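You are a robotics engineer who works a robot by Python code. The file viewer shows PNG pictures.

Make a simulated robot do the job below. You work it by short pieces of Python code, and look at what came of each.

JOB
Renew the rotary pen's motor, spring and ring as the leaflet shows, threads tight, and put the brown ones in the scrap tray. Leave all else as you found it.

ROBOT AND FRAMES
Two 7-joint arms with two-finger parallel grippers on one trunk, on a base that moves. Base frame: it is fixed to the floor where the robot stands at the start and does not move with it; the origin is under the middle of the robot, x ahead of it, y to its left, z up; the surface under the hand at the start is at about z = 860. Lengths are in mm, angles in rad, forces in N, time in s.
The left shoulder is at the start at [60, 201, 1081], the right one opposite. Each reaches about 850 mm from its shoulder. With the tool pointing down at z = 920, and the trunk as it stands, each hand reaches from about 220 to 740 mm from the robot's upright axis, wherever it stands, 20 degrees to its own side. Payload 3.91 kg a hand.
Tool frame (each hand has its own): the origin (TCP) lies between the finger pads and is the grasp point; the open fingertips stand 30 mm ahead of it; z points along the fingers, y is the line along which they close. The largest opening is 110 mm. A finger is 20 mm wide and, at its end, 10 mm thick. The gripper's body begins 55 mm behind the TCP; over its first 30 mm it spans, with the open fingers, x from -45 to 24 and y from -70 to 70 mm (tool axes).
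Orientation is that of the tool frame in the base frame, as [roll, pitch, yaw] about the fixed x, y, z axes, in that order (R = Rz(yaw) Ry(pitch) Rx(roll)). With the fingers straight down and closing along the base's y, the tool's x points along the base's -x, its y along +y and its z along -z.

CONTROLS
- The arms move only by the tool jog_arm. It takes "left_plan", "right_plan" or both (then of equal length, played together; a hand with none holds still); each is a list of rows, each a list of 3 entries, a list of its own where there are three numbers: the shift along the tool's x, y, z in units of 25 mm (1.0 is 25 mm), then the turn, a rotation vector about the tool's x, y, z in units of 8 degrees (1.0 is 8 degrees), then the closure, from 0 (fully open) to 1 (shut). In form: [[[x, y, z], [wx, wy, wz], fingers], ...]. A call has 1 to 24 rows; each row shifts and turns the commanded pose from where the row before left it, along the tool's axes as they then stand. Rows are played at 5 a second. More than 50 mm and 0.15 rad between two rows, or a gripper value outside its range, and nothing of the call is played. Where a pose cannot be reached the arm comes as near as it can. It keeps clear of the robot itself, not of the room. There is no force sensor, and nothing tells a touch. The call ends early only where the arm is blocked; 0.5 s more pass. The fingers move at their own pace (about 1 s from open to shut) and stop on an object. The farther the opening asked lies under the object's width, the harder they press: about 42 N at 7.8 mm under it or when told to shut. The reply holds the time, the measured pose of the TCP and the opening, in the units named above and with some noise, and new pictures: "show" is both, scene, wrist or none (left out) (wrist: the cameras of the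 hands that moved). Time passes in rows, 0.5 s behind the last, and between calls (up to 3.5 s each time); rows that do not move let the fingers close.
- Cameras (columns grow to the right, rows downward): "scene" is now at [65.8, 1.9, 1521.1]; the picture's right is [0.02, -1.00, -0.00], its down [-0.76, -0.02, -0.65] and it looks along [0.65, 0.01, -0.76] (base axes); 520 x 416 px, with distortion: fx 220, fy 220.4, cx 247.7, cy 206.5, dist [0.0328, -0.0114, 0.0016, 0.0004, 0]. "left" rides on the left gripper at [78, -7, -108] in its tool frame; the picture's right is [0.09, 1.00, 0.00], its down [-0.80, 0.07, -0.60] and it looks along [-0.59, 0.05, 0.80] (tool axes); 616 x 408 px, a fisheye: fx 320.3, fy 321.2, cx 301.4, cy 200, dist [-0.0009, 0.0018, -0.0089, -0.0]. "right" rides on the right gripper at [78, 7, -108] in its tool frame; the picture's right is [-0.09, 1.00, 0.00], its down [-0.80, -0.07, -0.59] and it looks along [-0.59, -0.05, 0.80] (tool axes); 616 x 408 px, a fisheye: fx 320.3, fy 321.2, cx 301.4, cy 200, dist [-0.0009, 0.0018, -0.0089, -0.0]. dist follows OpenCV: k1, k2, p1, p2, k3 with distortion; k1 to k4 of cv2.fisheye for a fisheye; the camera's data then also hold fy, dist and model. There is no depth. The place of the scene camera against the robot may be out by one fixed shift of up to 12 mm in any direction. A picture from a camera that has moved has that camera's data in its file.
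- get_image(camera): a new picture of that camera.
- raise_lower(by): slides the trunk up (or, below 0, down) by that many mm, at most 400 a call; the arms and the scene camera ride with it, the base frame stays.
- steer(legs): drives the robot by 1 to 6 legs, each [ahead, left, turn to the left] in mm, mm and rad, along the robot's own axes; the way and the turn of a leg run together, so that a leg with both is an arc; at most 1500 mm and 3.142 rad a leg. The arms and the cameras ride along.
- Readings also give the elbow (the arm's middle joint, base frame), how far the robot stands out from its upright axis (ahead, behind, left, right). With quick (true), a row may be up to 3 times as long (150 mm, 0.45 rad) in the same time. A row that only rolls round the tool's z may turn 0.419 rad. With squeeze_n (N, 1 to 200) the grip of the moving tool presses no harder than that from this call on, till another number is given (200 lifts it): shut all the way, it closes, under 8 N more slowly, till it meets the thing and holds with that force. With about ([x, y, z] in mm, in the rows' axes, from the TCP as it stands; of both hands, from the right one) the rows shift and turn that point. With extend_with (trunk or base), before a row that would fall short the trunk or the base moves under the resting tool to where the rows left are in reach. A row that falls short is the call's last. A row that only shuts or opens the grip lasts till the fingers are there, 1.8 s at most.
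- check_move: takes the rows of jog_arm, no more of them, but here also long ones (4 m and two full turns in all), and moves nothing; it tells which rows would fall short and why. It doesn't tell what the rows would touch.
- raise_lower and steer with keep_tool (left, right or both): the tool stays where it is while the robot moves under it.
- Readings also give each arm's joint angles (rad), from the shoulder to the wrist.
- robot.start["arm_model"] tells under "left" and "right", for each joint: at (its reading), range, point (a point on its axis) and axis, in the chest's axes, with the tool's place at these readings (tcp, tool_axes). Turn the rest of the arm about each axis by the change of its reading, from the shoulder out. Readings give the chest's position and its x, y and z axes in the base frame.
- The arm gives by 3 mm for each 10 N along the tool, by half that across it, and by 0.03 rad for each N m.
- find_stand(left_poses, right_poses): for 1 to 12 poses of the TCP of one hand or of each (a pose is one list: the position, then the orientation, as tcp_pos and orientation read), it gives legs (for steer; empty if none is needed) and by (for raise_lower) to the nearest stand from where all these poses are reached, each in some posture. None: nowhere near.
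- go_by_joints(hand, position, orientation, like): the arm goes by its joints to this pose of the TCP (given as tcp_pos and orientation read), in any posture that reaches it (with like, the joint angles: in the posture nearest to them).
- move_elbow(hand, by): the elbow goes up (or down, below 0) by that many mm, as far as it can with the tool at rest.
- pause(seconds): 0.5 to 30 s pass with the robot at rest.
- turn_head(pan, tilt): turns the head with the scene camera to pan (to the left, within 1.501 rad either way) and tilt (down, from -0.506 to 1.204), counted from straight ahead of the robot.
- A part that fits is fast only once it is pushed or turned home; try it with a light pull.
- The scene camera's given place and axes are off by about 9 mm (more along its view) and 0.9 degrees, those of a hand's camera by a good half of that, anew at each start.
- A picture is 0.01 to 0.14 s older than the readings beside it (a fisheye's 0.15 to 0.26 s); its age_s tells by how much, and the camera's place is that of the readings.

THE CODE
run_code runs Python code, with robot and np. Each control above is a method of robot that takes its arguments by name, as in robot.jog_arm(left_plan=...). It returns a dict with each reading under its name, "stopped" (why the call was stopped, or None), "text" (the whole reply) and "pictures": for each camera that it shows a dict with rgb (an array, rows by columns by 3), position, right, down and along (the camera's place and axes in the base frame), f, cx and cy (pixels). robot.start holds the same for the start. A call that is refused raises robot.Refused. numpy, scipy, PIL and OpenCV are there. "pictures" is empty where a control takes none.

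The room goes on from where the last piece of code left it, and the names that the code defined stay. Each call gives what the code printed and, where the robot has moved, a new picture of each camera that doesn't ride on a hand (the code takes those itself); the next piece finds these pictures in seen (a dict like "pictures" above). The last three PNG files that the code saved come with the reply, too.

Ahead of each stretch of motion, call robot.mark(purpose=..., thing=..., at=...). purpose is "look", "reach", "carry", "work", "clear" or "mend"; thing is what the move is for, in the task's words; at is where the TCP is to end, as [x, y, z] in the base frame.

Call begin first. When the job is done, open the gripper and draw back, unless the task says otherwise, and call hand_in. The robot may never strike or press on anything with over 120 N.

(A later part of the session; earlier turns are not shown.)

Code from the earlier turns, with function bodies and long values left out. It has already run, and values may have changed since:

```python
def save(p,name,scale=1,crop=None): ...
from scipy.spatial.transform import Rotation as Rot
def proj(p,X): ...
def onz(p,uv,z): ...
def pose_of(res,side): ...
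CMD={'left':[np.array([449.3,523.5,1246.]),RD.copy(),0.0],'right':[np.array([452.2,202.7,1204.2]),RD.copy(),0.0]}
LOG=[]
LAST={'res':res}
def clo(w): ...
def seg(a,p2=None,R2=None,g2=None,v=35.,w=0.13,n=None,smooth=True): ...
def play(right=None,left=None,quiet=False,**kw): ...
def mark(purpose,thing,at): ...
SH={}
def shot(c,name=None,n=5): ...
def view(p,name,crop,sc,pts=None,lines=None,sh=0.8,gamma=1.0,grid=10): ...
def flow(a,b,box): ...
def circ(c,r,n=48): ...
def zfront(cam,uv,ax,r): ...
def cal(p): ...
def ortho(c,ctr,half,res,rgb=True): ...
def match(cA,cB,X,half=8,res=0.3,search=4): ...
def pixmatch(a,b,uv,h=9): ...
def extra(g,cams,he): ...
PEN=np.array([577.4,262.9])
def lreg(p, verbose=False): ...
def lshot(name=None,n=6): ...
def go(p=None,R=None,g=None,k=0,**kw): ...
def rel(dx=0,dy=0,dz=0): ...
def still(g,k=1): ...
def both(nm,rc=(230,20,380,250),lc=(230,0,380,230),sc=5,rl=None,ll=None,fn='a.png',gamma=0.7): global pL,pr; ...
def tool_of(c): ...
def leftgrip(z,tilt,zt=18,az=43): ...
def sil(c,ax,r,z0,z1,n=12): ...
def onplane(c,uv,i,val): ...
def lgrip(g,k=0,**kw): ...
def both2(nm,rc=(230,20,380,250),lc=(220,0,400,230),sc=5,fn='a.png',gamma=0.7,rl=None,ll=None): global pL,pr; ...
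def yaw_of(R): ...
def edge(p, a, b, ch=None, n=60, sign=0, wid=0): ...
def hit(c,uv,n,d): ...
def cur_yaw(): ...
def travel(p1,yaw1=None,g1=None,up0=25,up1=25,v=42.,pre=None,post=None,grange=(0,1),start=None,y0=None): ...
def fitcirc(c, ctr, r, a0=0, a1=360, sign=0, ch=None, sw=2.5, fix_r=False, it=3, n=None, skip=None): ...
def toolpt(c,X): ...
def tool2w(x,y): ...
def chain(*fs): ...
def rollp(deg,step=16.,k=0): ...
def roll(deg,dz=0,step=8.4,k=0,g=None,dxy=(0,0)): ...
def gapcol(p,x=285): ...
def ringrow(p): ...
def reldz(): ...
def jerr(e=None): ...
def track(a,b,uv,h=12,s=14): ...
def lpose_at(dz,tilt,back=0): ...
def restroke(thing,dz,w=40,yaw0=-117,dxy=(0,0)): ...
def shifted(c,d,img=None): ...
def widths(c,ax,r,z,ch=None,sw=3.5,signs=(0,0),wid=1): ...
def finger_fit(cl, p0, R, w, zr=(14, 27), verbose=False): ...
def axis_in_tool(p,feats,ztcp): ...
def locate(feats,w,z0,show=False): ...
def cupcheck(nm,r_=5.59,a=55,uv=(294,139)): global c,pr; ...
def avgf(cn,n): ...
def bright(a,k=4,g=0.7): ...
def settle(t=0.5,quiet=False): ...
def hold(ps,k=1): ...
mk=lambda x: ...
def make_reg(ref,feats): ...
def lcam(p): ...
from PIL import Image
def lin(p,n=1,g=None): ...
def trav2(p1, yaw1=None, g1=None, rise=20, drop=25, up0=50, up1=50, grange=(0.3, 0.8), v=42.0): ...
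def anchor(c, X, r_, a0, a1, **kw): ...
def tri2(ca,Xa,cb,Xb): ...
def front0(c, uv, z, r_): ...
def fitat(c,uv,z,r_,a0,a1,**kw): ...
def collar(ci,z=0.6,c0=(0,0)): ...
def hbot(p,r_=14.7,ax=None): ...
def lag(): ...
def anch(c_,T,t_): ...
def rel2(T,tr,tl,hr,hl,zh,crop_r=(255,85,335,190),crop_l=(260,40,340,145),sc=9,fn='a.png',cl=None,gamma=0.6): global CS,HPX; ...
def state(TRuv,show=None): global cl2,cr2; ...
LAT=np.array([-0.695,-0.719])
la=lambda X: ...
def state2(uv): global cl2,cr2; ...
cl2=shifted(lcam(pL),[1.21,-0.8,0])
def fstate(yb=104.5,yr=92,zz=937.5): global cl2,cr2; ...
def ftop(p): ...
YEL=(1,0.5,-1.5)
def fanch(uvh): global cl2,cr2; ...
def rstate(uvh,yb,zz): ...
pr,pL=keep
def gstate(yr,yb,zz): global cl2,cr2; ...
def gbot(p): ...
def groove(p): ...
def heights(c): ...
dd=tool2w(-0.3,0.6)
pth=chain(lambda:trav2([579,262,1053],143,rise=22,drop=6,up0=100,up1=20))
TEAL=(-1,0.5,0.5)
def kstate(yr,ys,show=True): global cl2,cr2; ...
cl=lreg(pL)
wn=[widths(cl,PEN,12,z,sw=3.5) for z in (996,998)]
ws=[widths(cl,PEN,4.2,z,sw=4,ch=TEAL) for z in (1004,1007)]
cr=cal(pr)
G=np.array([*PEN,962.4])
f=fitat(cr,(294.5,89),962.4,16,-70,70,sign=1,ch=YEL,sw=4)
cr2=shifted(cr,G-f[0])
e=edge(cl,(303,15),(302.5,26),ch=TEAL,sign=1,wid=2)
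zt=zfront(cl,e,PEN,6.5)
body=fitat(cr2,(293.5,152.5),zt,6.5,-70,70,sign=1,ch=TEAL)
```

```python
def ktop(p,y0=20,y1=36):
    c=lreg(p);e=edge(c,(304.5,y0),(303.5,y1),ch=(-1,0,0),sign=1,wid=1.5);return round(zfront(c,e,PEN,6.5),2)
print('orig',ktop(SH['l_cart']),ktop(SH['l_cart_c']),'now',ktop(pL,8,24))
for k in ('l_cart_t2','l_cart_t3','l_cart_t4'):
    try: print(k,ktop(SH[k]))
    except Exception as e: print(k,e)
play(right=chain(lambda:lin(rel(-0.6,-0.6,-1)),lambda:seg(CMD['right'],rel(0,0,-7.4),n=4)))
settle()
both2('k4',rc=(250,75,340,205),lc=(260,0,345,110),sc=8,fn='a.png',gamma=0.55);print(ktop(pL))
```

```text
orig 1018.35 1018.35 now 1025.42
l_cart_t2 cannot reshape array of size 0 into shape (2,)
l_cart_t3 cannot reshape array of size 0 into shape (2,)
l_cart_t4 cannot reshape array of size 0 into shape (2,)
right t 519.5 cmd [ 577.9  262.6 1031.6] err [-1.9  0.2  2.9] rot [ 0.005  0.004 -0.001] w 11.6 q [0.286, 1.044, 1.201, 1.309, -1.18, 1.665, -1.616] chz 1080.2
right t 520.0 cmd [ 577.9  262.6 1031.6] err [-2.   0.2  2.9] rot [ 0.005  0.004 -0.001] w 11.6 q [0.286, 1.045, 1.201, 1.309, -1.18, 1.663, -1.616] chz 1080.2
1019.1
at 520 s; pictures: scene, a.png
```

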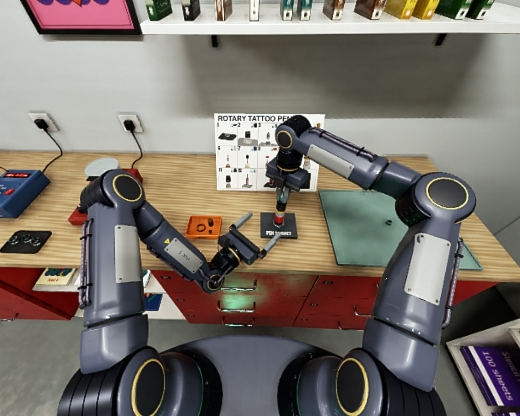

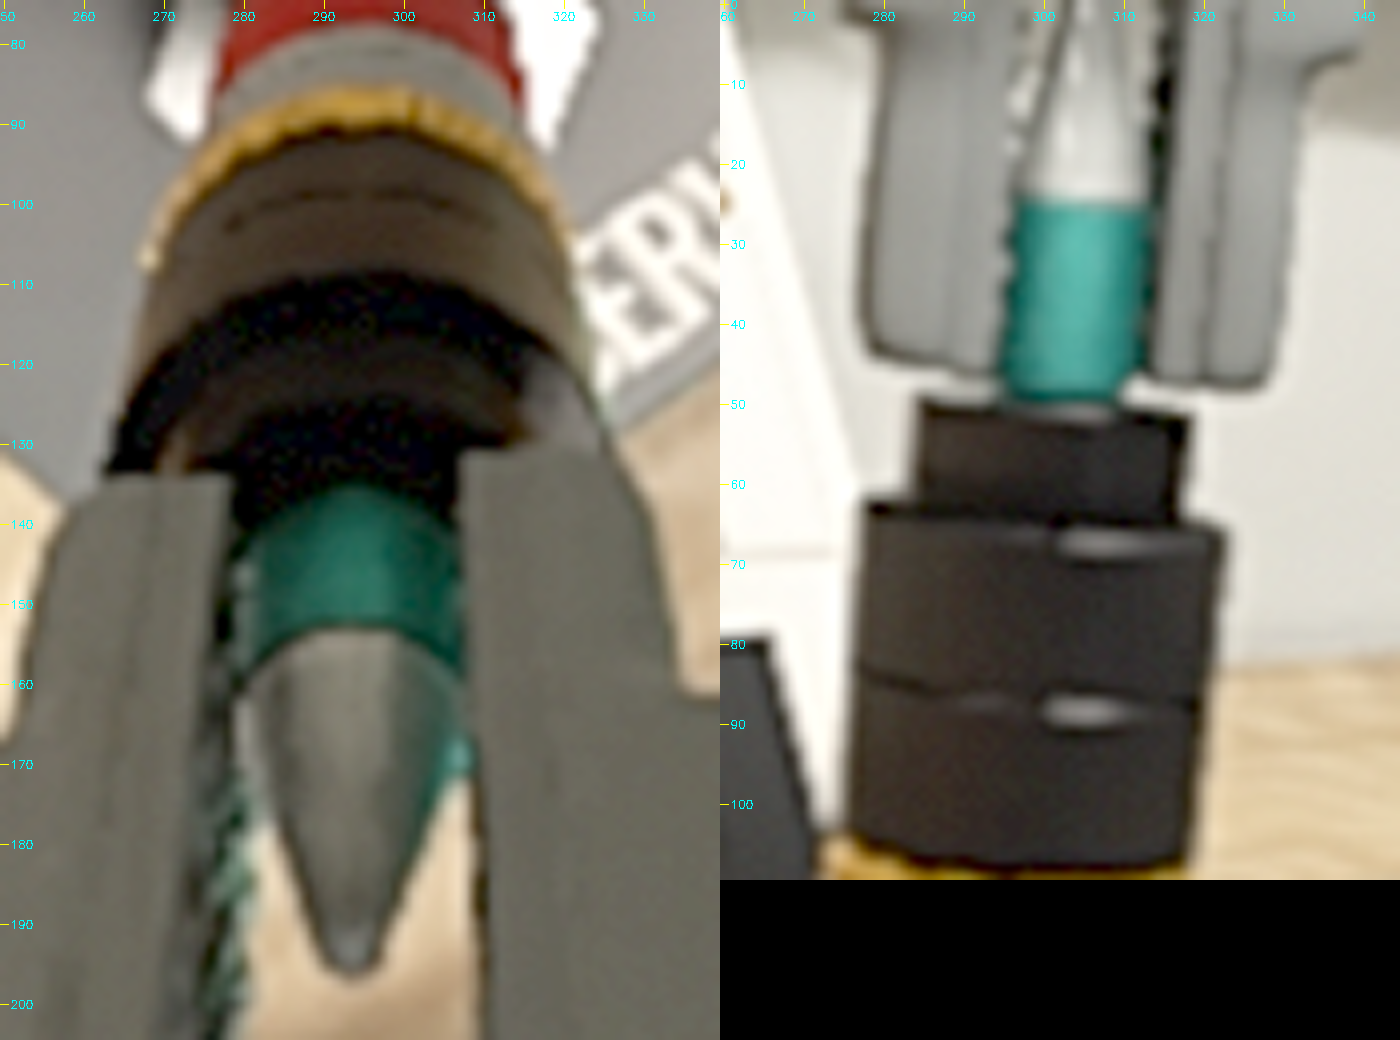

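```python
mark('work','cartridge (screw in)',rel(dz=0))
tot=0
play(right=chain(lambda:roll(-8,0.2,dxy=(0.3,0)),lambda:rollp(-172,step=18)));tot+=180;print(lag())
both2('k5',rc=(250,75,340,205),lc=(260,0,345,110),sc=8,fn='a.png',gamma=0.55);print(ktop(pL))
for i,l in enumerate(LOG[:24]):
    try:
        p,R=pose_of(l['res'],'right');c_=l['cmd']['right'];er=Rot.from_matrix(R@c_[1].T).as_rotvec()
        print(i,l['res']['time'],np.round(c_[0],1),round(yaw_of(c_[1])),'err',np.round(p-c_[0],1),np.round(er,3),l['res']['right_grip_width'])
    except Exception as e: print(i,e)
```

```text
right t 522.8 cmd [ 578.2  262.6 1031.8] err [-1.5  1.3  2. ] rot [-0.006 -0.003  0.004] w 11.6 q [0.124, 0.85, 0.773, 1.314, -0.873, 1.442, 1.395] chz 1081.0
0.003668376692556409
1018.21
0 6.2 [ 690.  285. 1140.] 0 err [-0.6 -0.1  0.7] [-0.     0.004 -0.002] 109.9
1 7.5 [ 641.  270. 1100.] 0 err [-1.3  0.2 -0.1] [-0.003 -0.001 -0.002] 109.9
2 12.9 [ 576.  259. 1085.] 0 err [-0.8 -0.5  0.6] [ 0.003  0.002 -0.   ] 40.3
3 14.7 [ 576.6  263.3 1034. ] 0 err [-0.9 -0.2  1.9] [ 0.002 -0.001 -0.002] 26.5
4 16.6 [ 578.5  263.6 1033.5] 0 err [-1.2 -1.4  0. ] [ 0.002  0.005 -0.001] 12.6
5 17.9 [ 578.5  263.6 1039.5] 0 err [-2.3 -0.4  0.5] [ 0.003 -0.003 -0.001] 12.5
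6 19.7 [ 578.5  263.6 1033.5] 0 err [-0.4 -0.9 -0.1] [ 0.004 -0.003 -0.001] 12.5
7 20.7 [ 578.5  263.6 1033.5] 0 err [-0.3 -0.9  0. ] [ 0.004 -0.003 -0.001] 12.5
8 21.7 [ 578.5  263.6 1038.5] 0 err [-1.3 -0.7 -2.7] [ 0.003 -0.003 -0.001] 12.5
9 23.3 [ 578.5  263.6 1036.5] 42 err [-2.5 -1.8  0.1] [0.004 0.001 0.002] 12.5
10 25.1 [ 578.5  263.6 1037. ] 100 err [-2.  -1.8  0. ] [0.001 0.004 0.001] 12.5
11 26.1 [ 578.5  263.6 1044. ] 100 err [-1.3  0.  -2.9] [ 0.001  0.002 -0.001] 12.5
12 27.1 [ 578.5  263.6 1046.5] 100 err [-0.9  0.2 -5.3] [0.    0.004 0.001] 11.9
13 30.0 [ 578.5  263.6 1038.5] -180 err [ 0.5 -0.6 -0.5] [0.007 0.006 0.003] 11.9
14 31.3 [ 578.5  263.6 1038.5] -145 err [ 0.4 -0.3  2. ] [ 0.001  0.003 -0.001] 11.9
15 32.2 [ 578.5  263.6 1054.5] -145 err [-1.5 -1.8  1.2] [ 0.001  0.003 -0.003] 11.9
16 37.4 [ 592. -136.  950.] 45 err [-1.3  0.2  0.4] [0.003 0.002 0.004] 11.9
17 38.5 [ 595. -136.  928.] 45 err [-1.9 -0.6  0.5] [0.003 0.002 0.004] 11.9
18 39.6 [ 595.  -136.5  912.3] 45 err [-1.4 -0.4  1.3] [ 0.     0.    -0.002] 11.9
19 41.6 [ 595.  -136.5  952.3] 45 err [ 0.1 -0.4  1.6] [ 0.001  0.001 -0.002] 26.0
20 47.4 [578.3 263.6 997. ] -110 err [-1.4 -0.2  1.5] [-0.003  0.005 -0.   ] 48.1
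21 48.8 [579.1 262.1 997. ] -110 err [-0.3 -1.4  1.6] [ 0.001  0.006 -0.   ] 31.6
22 52.4 [ 579.1  262.1 1000. ] 110 err [-2.1  1.9 -0.7] [0.012 0.006 0.003] 31.3
23 54.4 [ 578.1  263.5 1000.7] -147 err [-1.6  0.2 -1.1] [0.001 0.004 0.001] 31.3
at 523 s; pictures: scene, a.png
```

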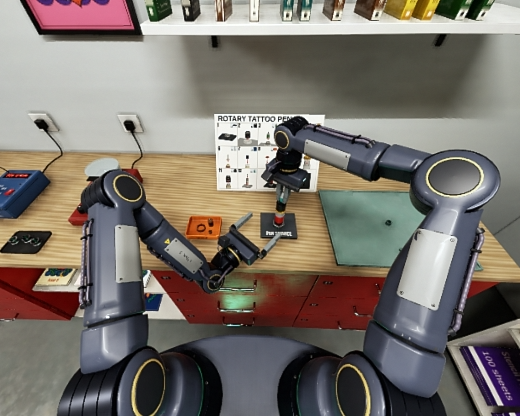

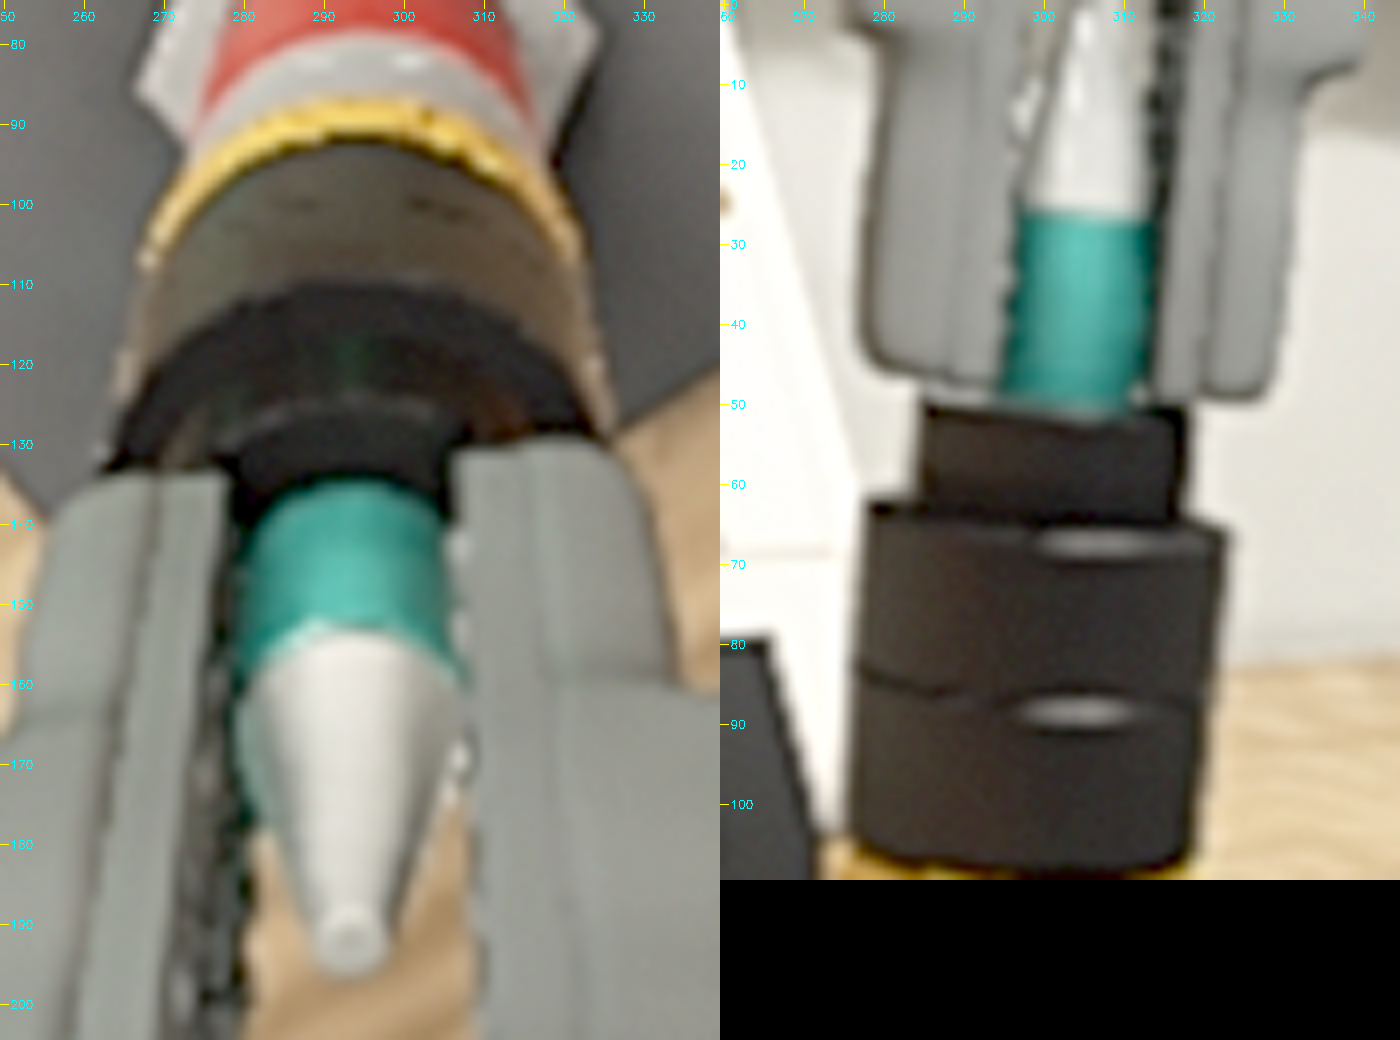

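```python
mark('work','cartridge (tighten)',rel())
for k in range(3):
    play(right=rollp(-22,step=22),quiet=True);tot+=22;print(tot,round(cur_yaw()),round(lag(),4),LAST['res']['right_grip_width'])
    both2('k6_%d'%k,rc=(250,75,340,205),lc=(260,0,345,110),sc=8,fn='a.png',gamma=0.55)
save(np.hstack([view(SH[k],None,(265,115,325,205),7,gamma=0.7) for k in ('r_k5','r_k6_0','r_k6_1','r_k6_2')]),'b.png')
```

```text
202 -59 0.0047 11.6
224 -81 0.0046 11.9
246 -103 0.0036 11.7
at 525 s; pictures: scene, a.png, b.png
```

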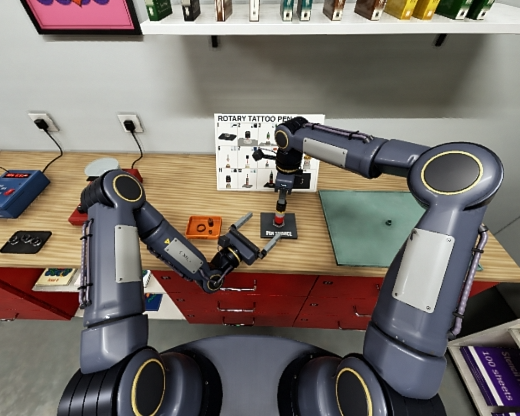

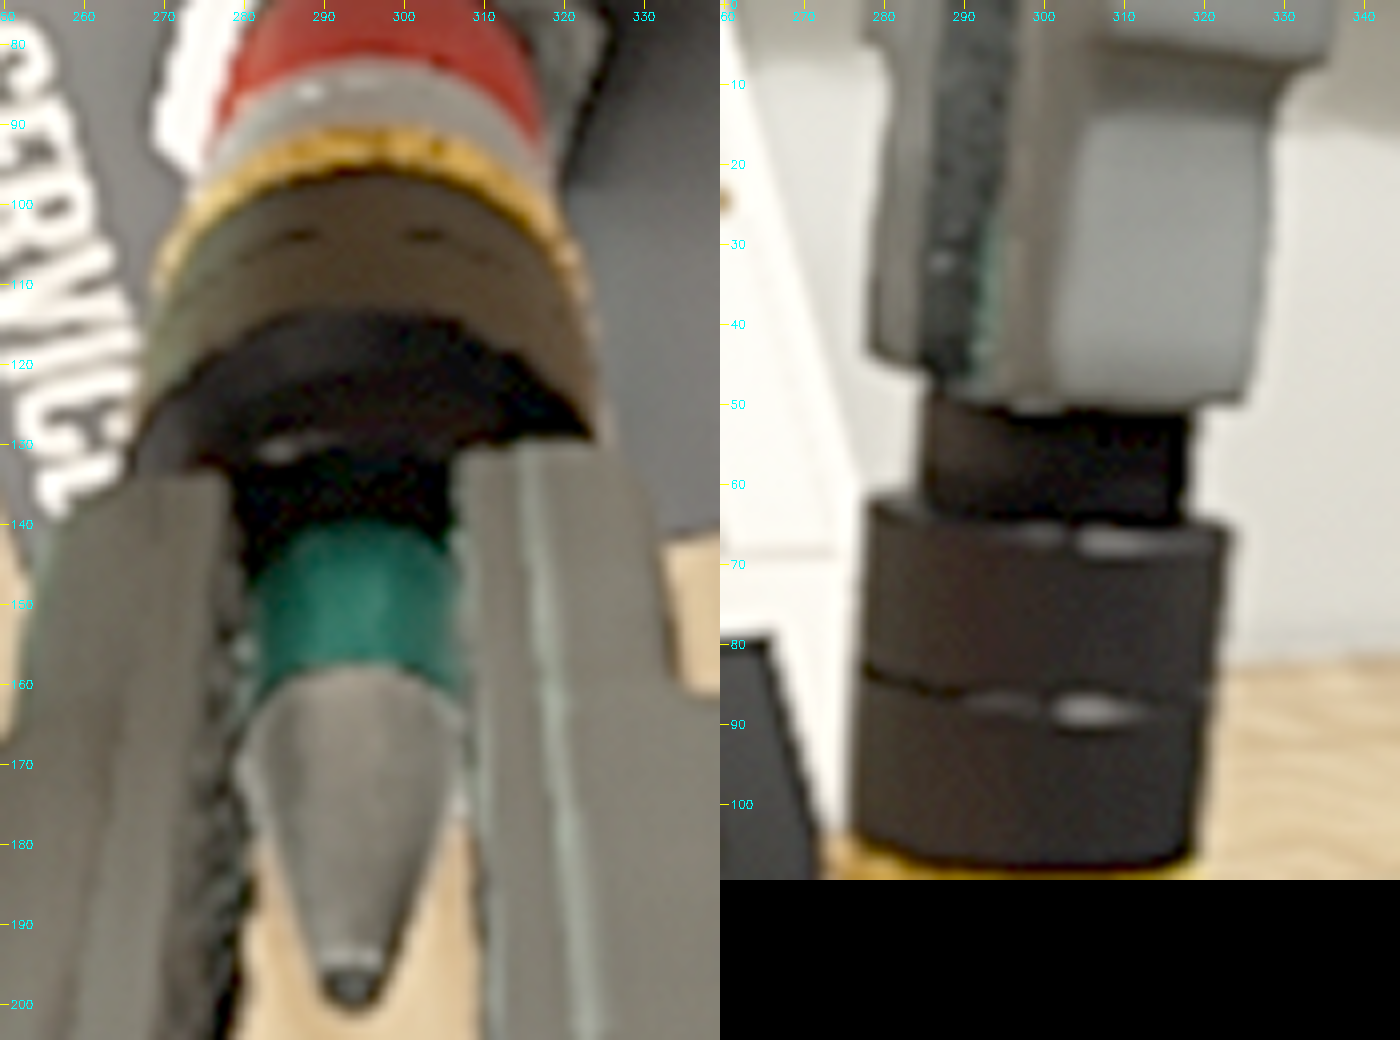

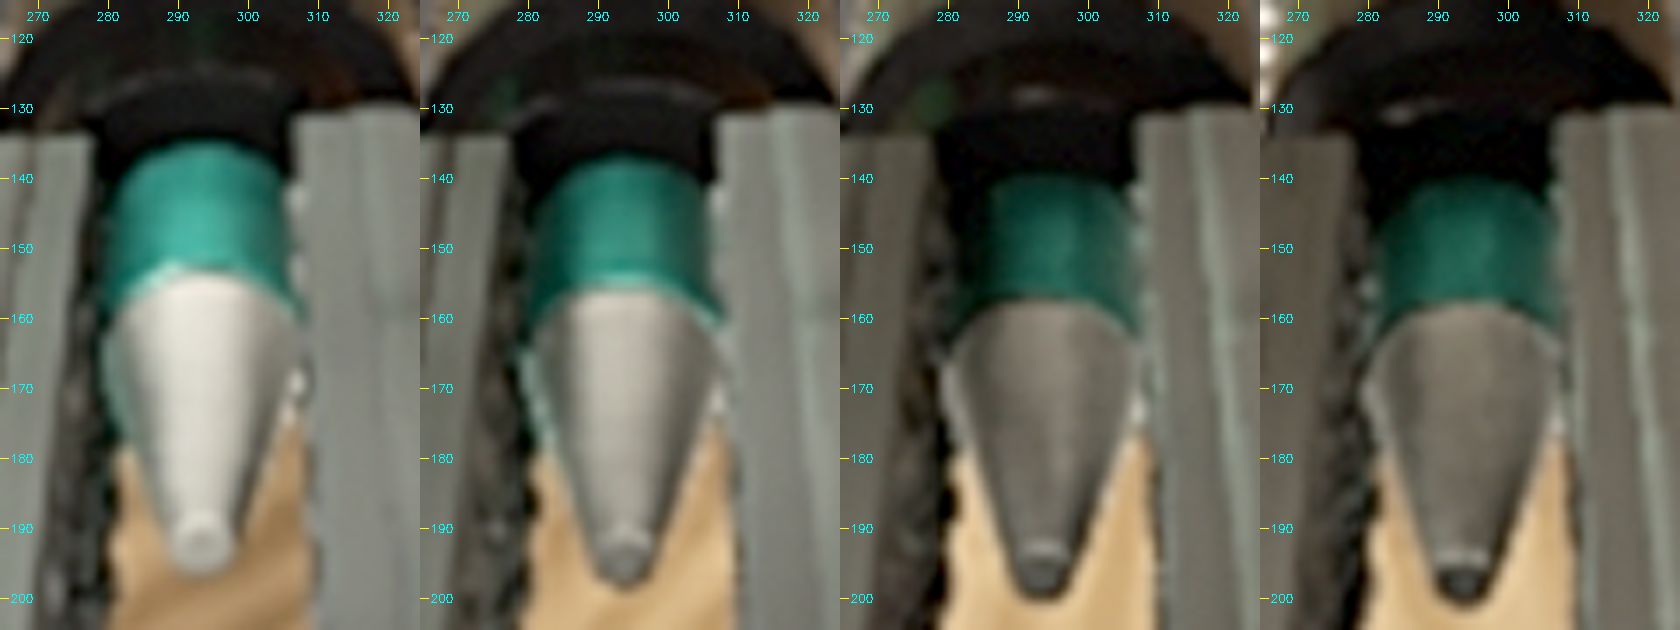

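```python
mark('work','pen (light pull)',rel(dz=5))
go(rel(0,0,5),n=2)
settle()
both2('k7',rc=(240,55,350,205),lc=(250,0,350,230),sc=6,fn='a.png',gamma=0.6)
print(heights(lreg(SH['l_k6_2'])),heights(lreg(pL)))
for box in ((275,140,312,160),(272,100,320,128),(275,180,308,198)): print(flow(SH['l_k6_2'],pL,box))
```

```text
right t 525.9 cmd [ 578.2  262.6 1036.8] err [-2.   0.9 -3.2] rot [ 0.004 -0.001  0.005] w 11.7 q [0.035, 0.787, 0.588, 1.321, -0.738, 1.365, 2.475] chz 1081.9
right t 526.4 cmd [ 578.2  262.6 1036.8] err [-1.8  0.8 -3. ] rot [ 0.004 -0.     0.005] w 11.7 q [0.035, 0.789, 0.59, 1.321, -0.737, 1.367, 2.473] chz 1082.0
{'cap/hous': 899.06, 'hous/frame': 931.97, 'ring bot': 954.56, 'shoulder': 992.51, 'nose': 1000.99} {'cap/hous': 899.15, 'hous/frame': 932.1, 'ring bot': 955.72, 'shoulder': 992.72, 'nose': 999.51}
[ 0.451 -0.666  0.927]
[0.374 0.223 0.989]
[-0.257  0.311  0.998]
at 526 s; pictures: scene, a.png
```

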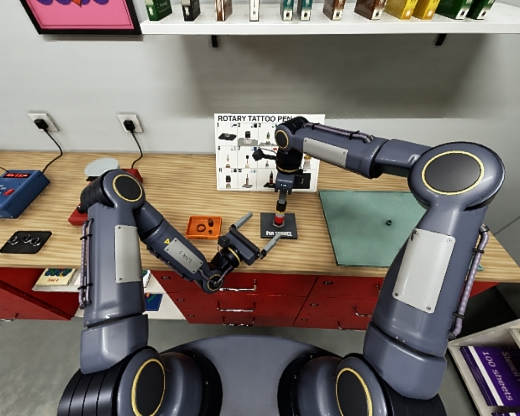

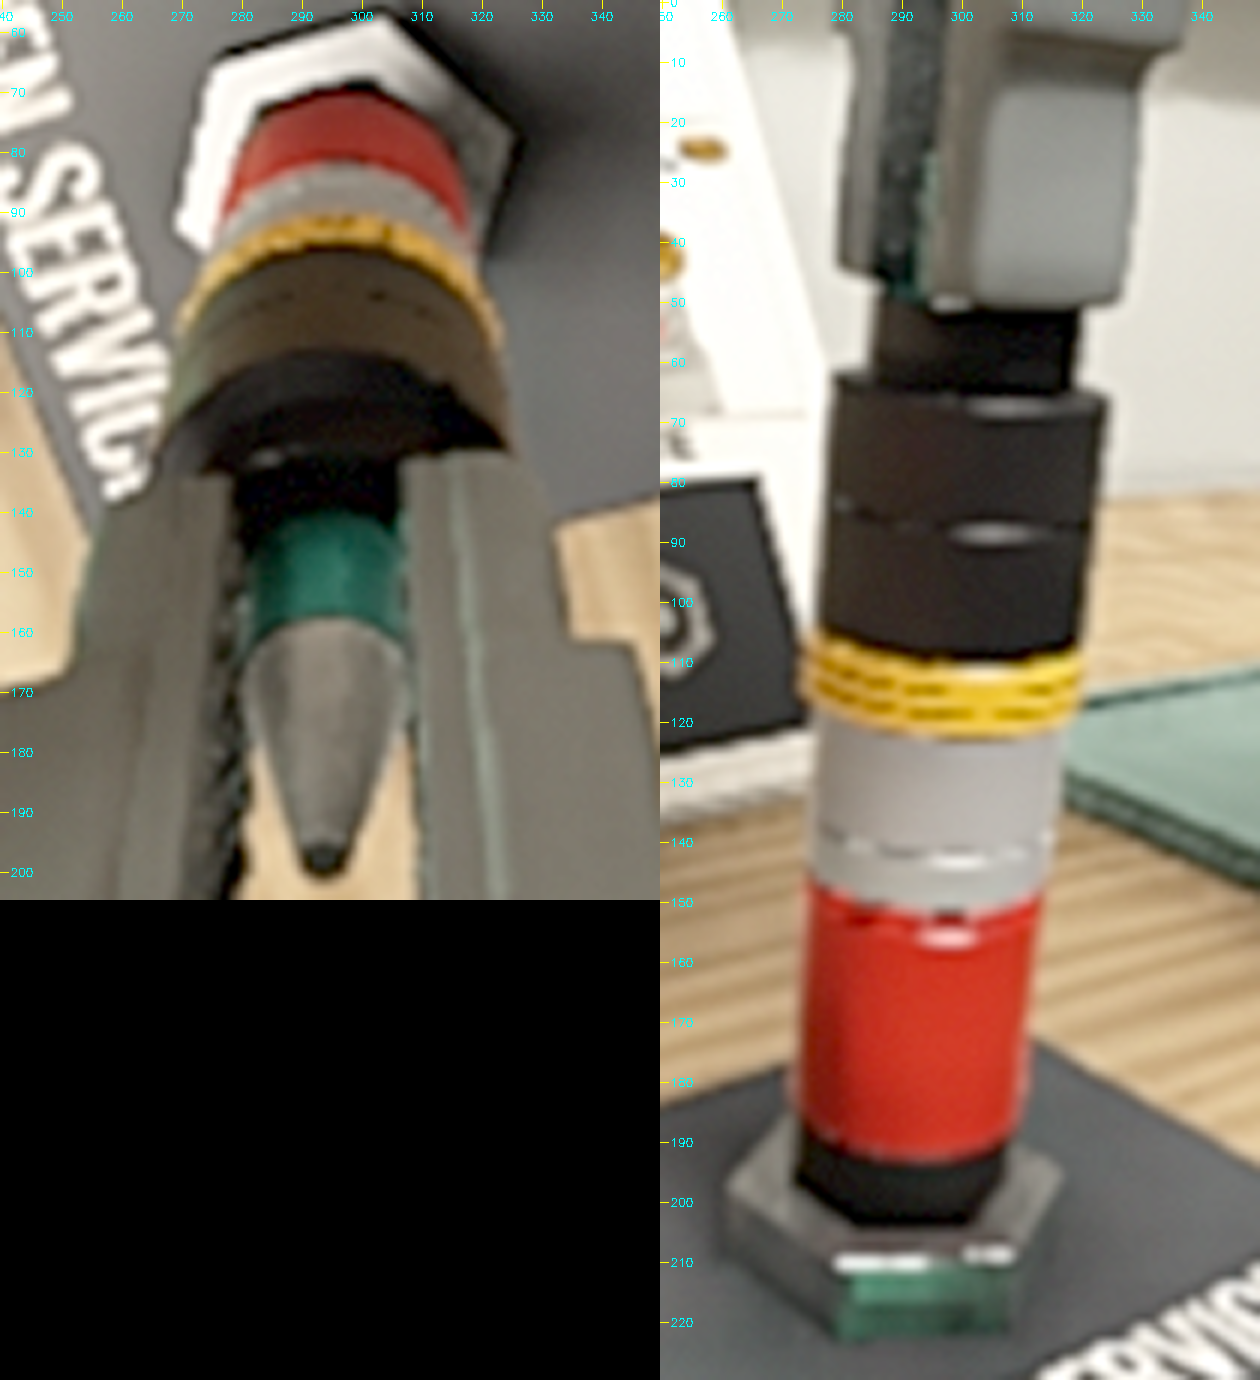

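```python
mark('clear','pen',[530,150,1110])
play(right=chain(lambda:lin(rel(0,0,-3.2)),lambda:still(clo(44))),quiet=True,squeeze_n=200)
pth=chain(lambda:trav2([530,150,1110],-70,g1=0.0,rise=44,drop=0.01,up0=25,up1=0,grange=(0,0.7)))
lp=[(CMD['left'][0].copy(),CMD['left'][1].copy(),0.0)]+seg(CMD['left'],CMD['left'][0]-45*CMD['left'][1][:,2]+[0,0,15],n=5)
print(np.round([[*q[0],yaw_of(q[1])] for q in pth],0))
play(right=pth,left=lp)
settle()
pL=shot('left','l_end',8);ps=shot('scene','s_end',8);pr=shot('right','r_end',4)
view(pL,'a.png',(230,0,380,250),6,gamma=0.7)
Image.fromarray(ps['rgb']).resize((1560,1248),Image.LANCZOS).save('b.png')
view(ps,'c.png',(175,190,305,255),12,gamma=0.9)
```

```text
[[ 578.  263. 1044. -103.]
 [ 578.  263. 1065. -103.]
 [ 573.  250. 1091.  -98.]
 [ 561.  222. 1100.  -92.]
 [ 549.  194. 1105.  -86.]
 [ 539.  172. 1108.  -81.]
 [ 533.  157. 1109.  -76.]
 [ 530.  150. 1110.  -70.]]
right t 529.4 cmd [ 530.  150. 1110.] err [-2.1  0.1  0.1] rot [ 0.002  0.    -0.001] w 109.6 q [0.346, 0.504, 0.763, 1.433, -0.668, 1.494, 1.705] chz 1080.4
left t 529.4 cmd [464.3 366.  964.8] err [0.2 3.1 0. ] rot [0.    0.003 0.004] w 109.6 q [0.199, 1.107, 0.213, 2.321, 2.367, 1.475, -0.59] chz 1080.4
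right t 529.9 cmd [ 530.  150. 1110.] err [-2.4  1.3  0.2] rot [ 0.002  0.001 -0.001] w 109.6 q [0.344, 0.506, 0.763, 1.431, -0.668, 1.496, 1.707] chz 1080.4
at 530 s; pictures: scene, a.png, b.png, c.png
```

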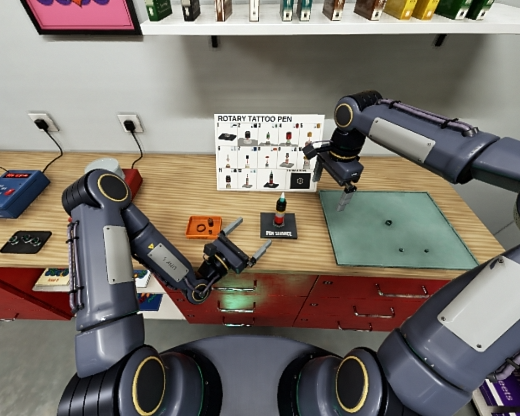

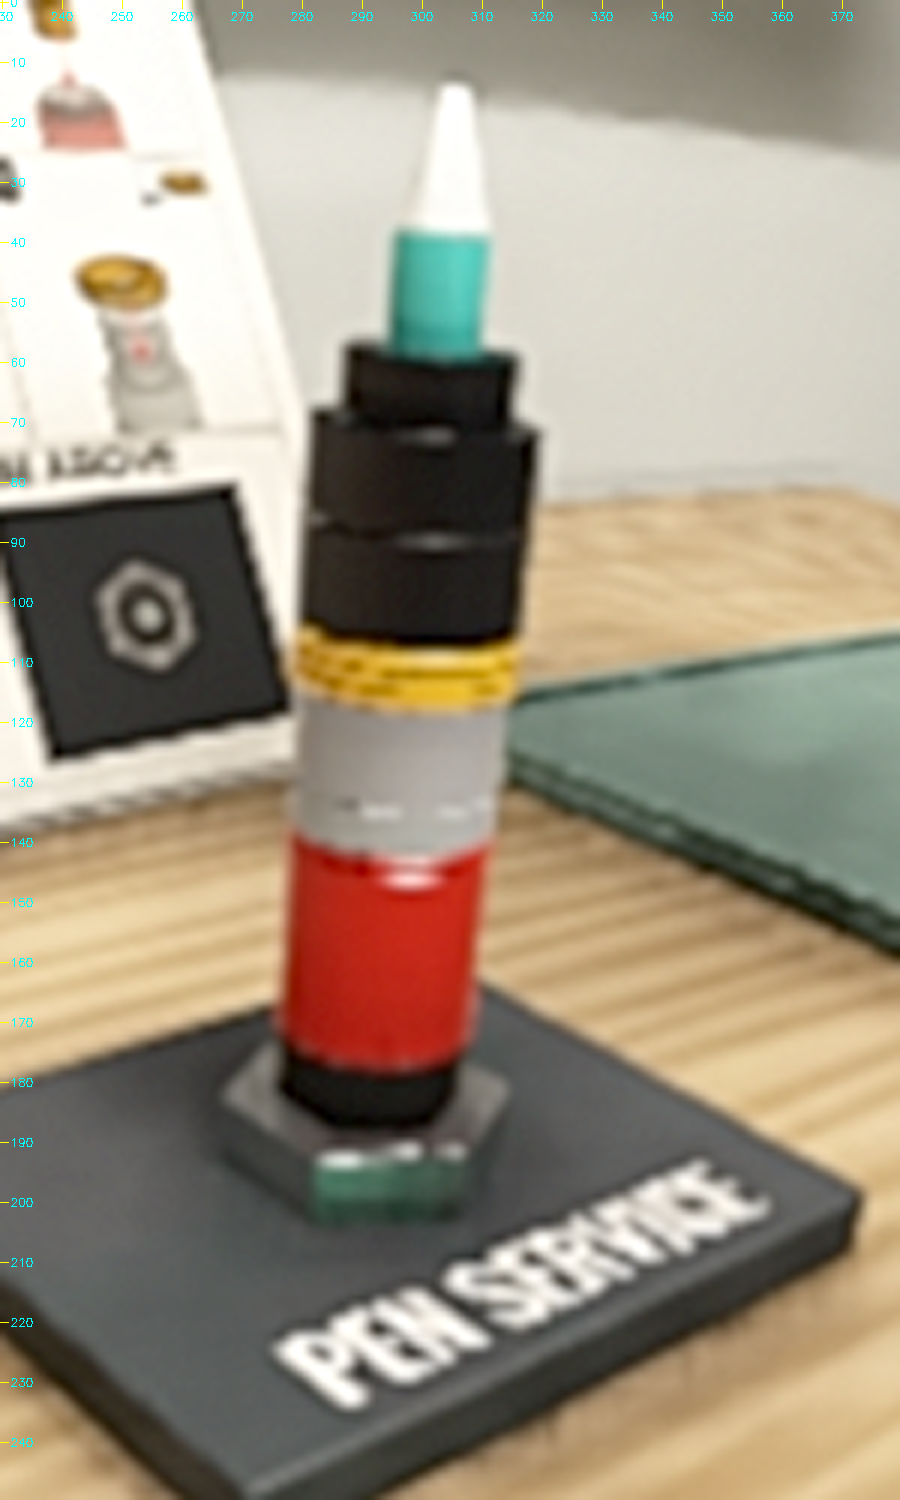

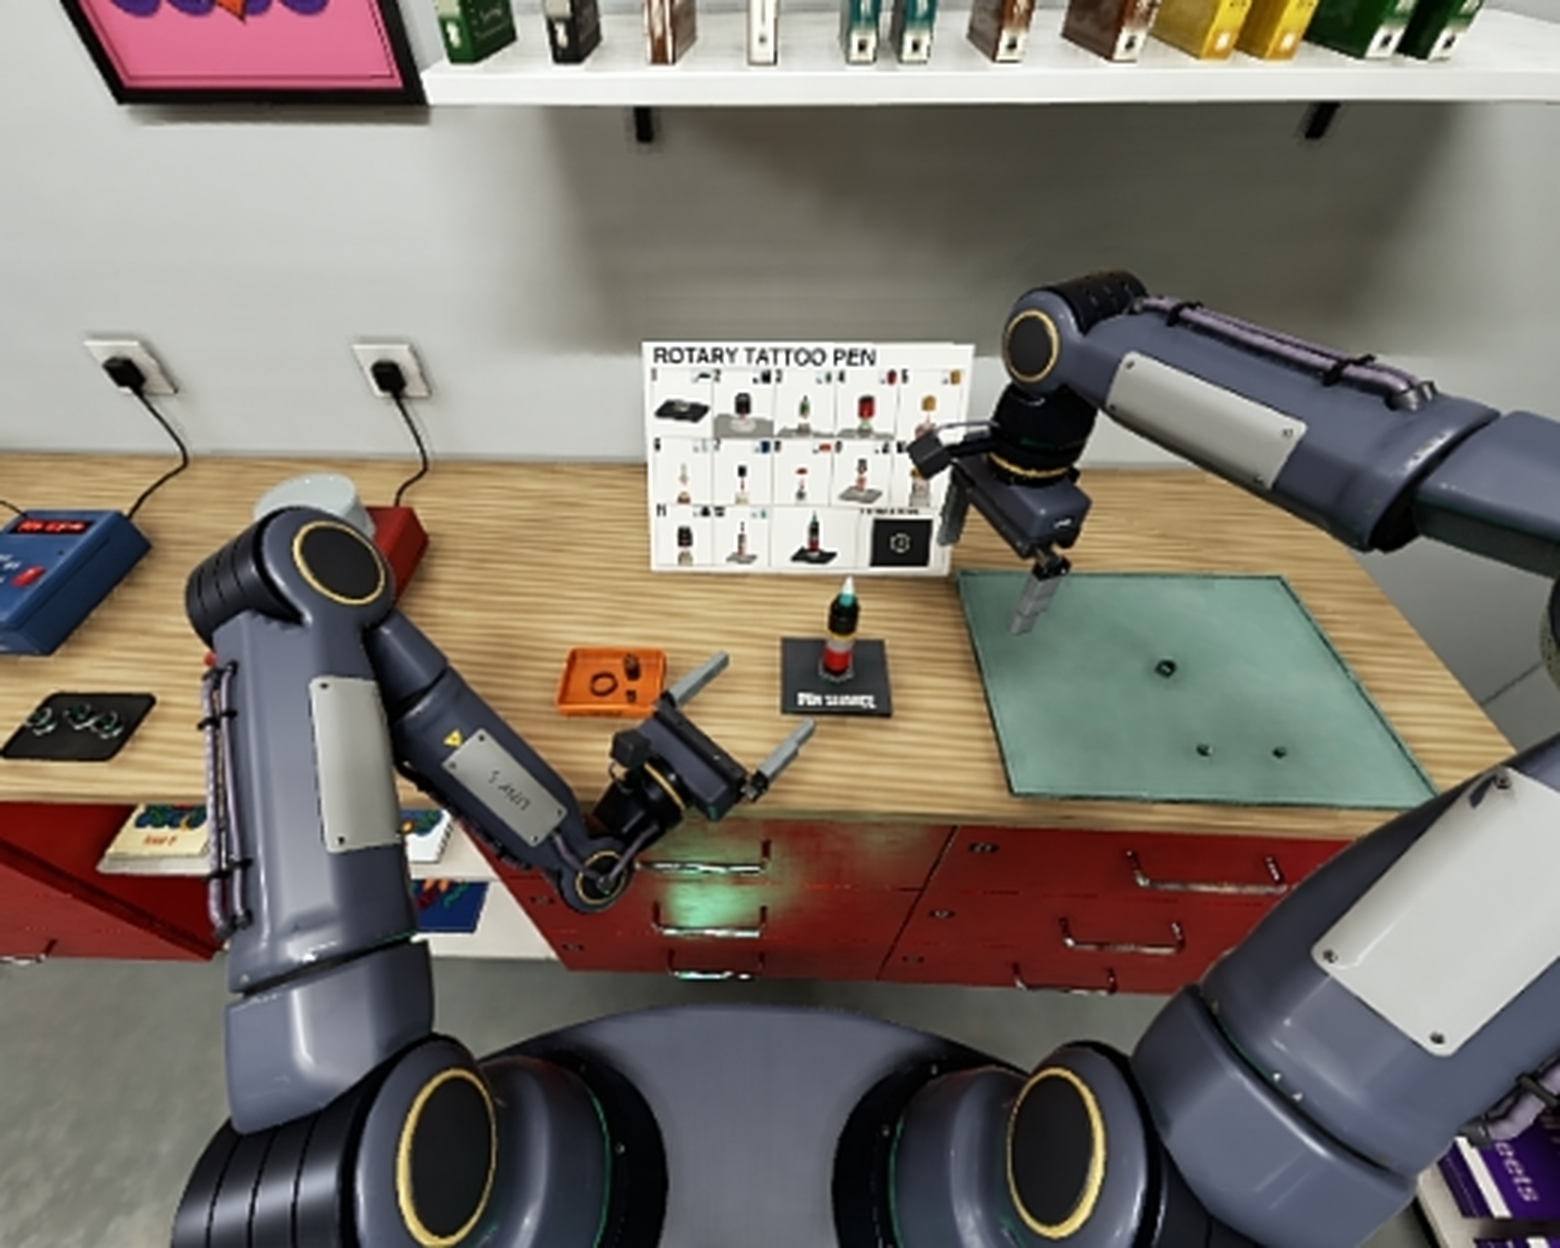

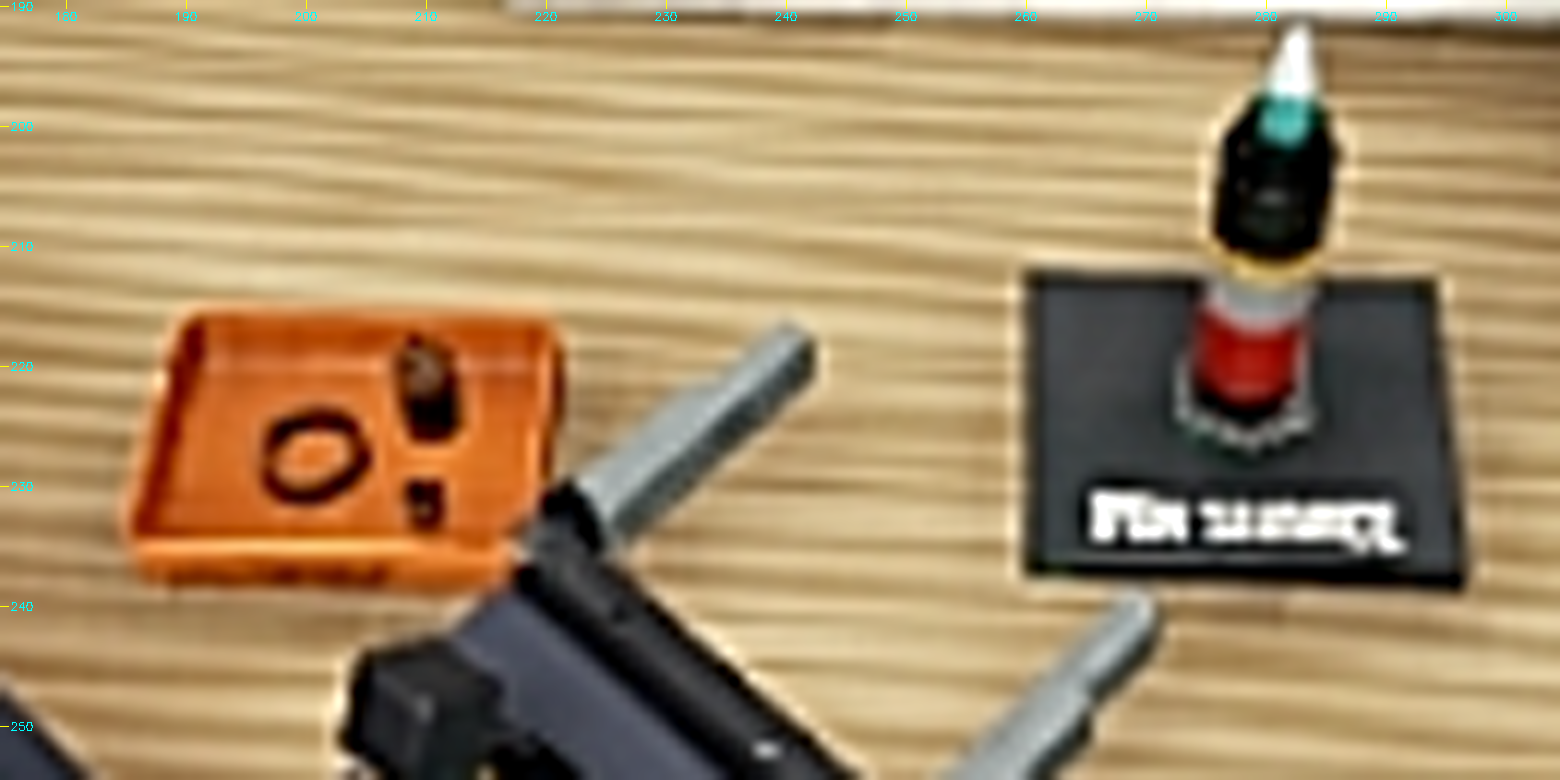

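Request:
hand_in()

```text
Handed in.
```

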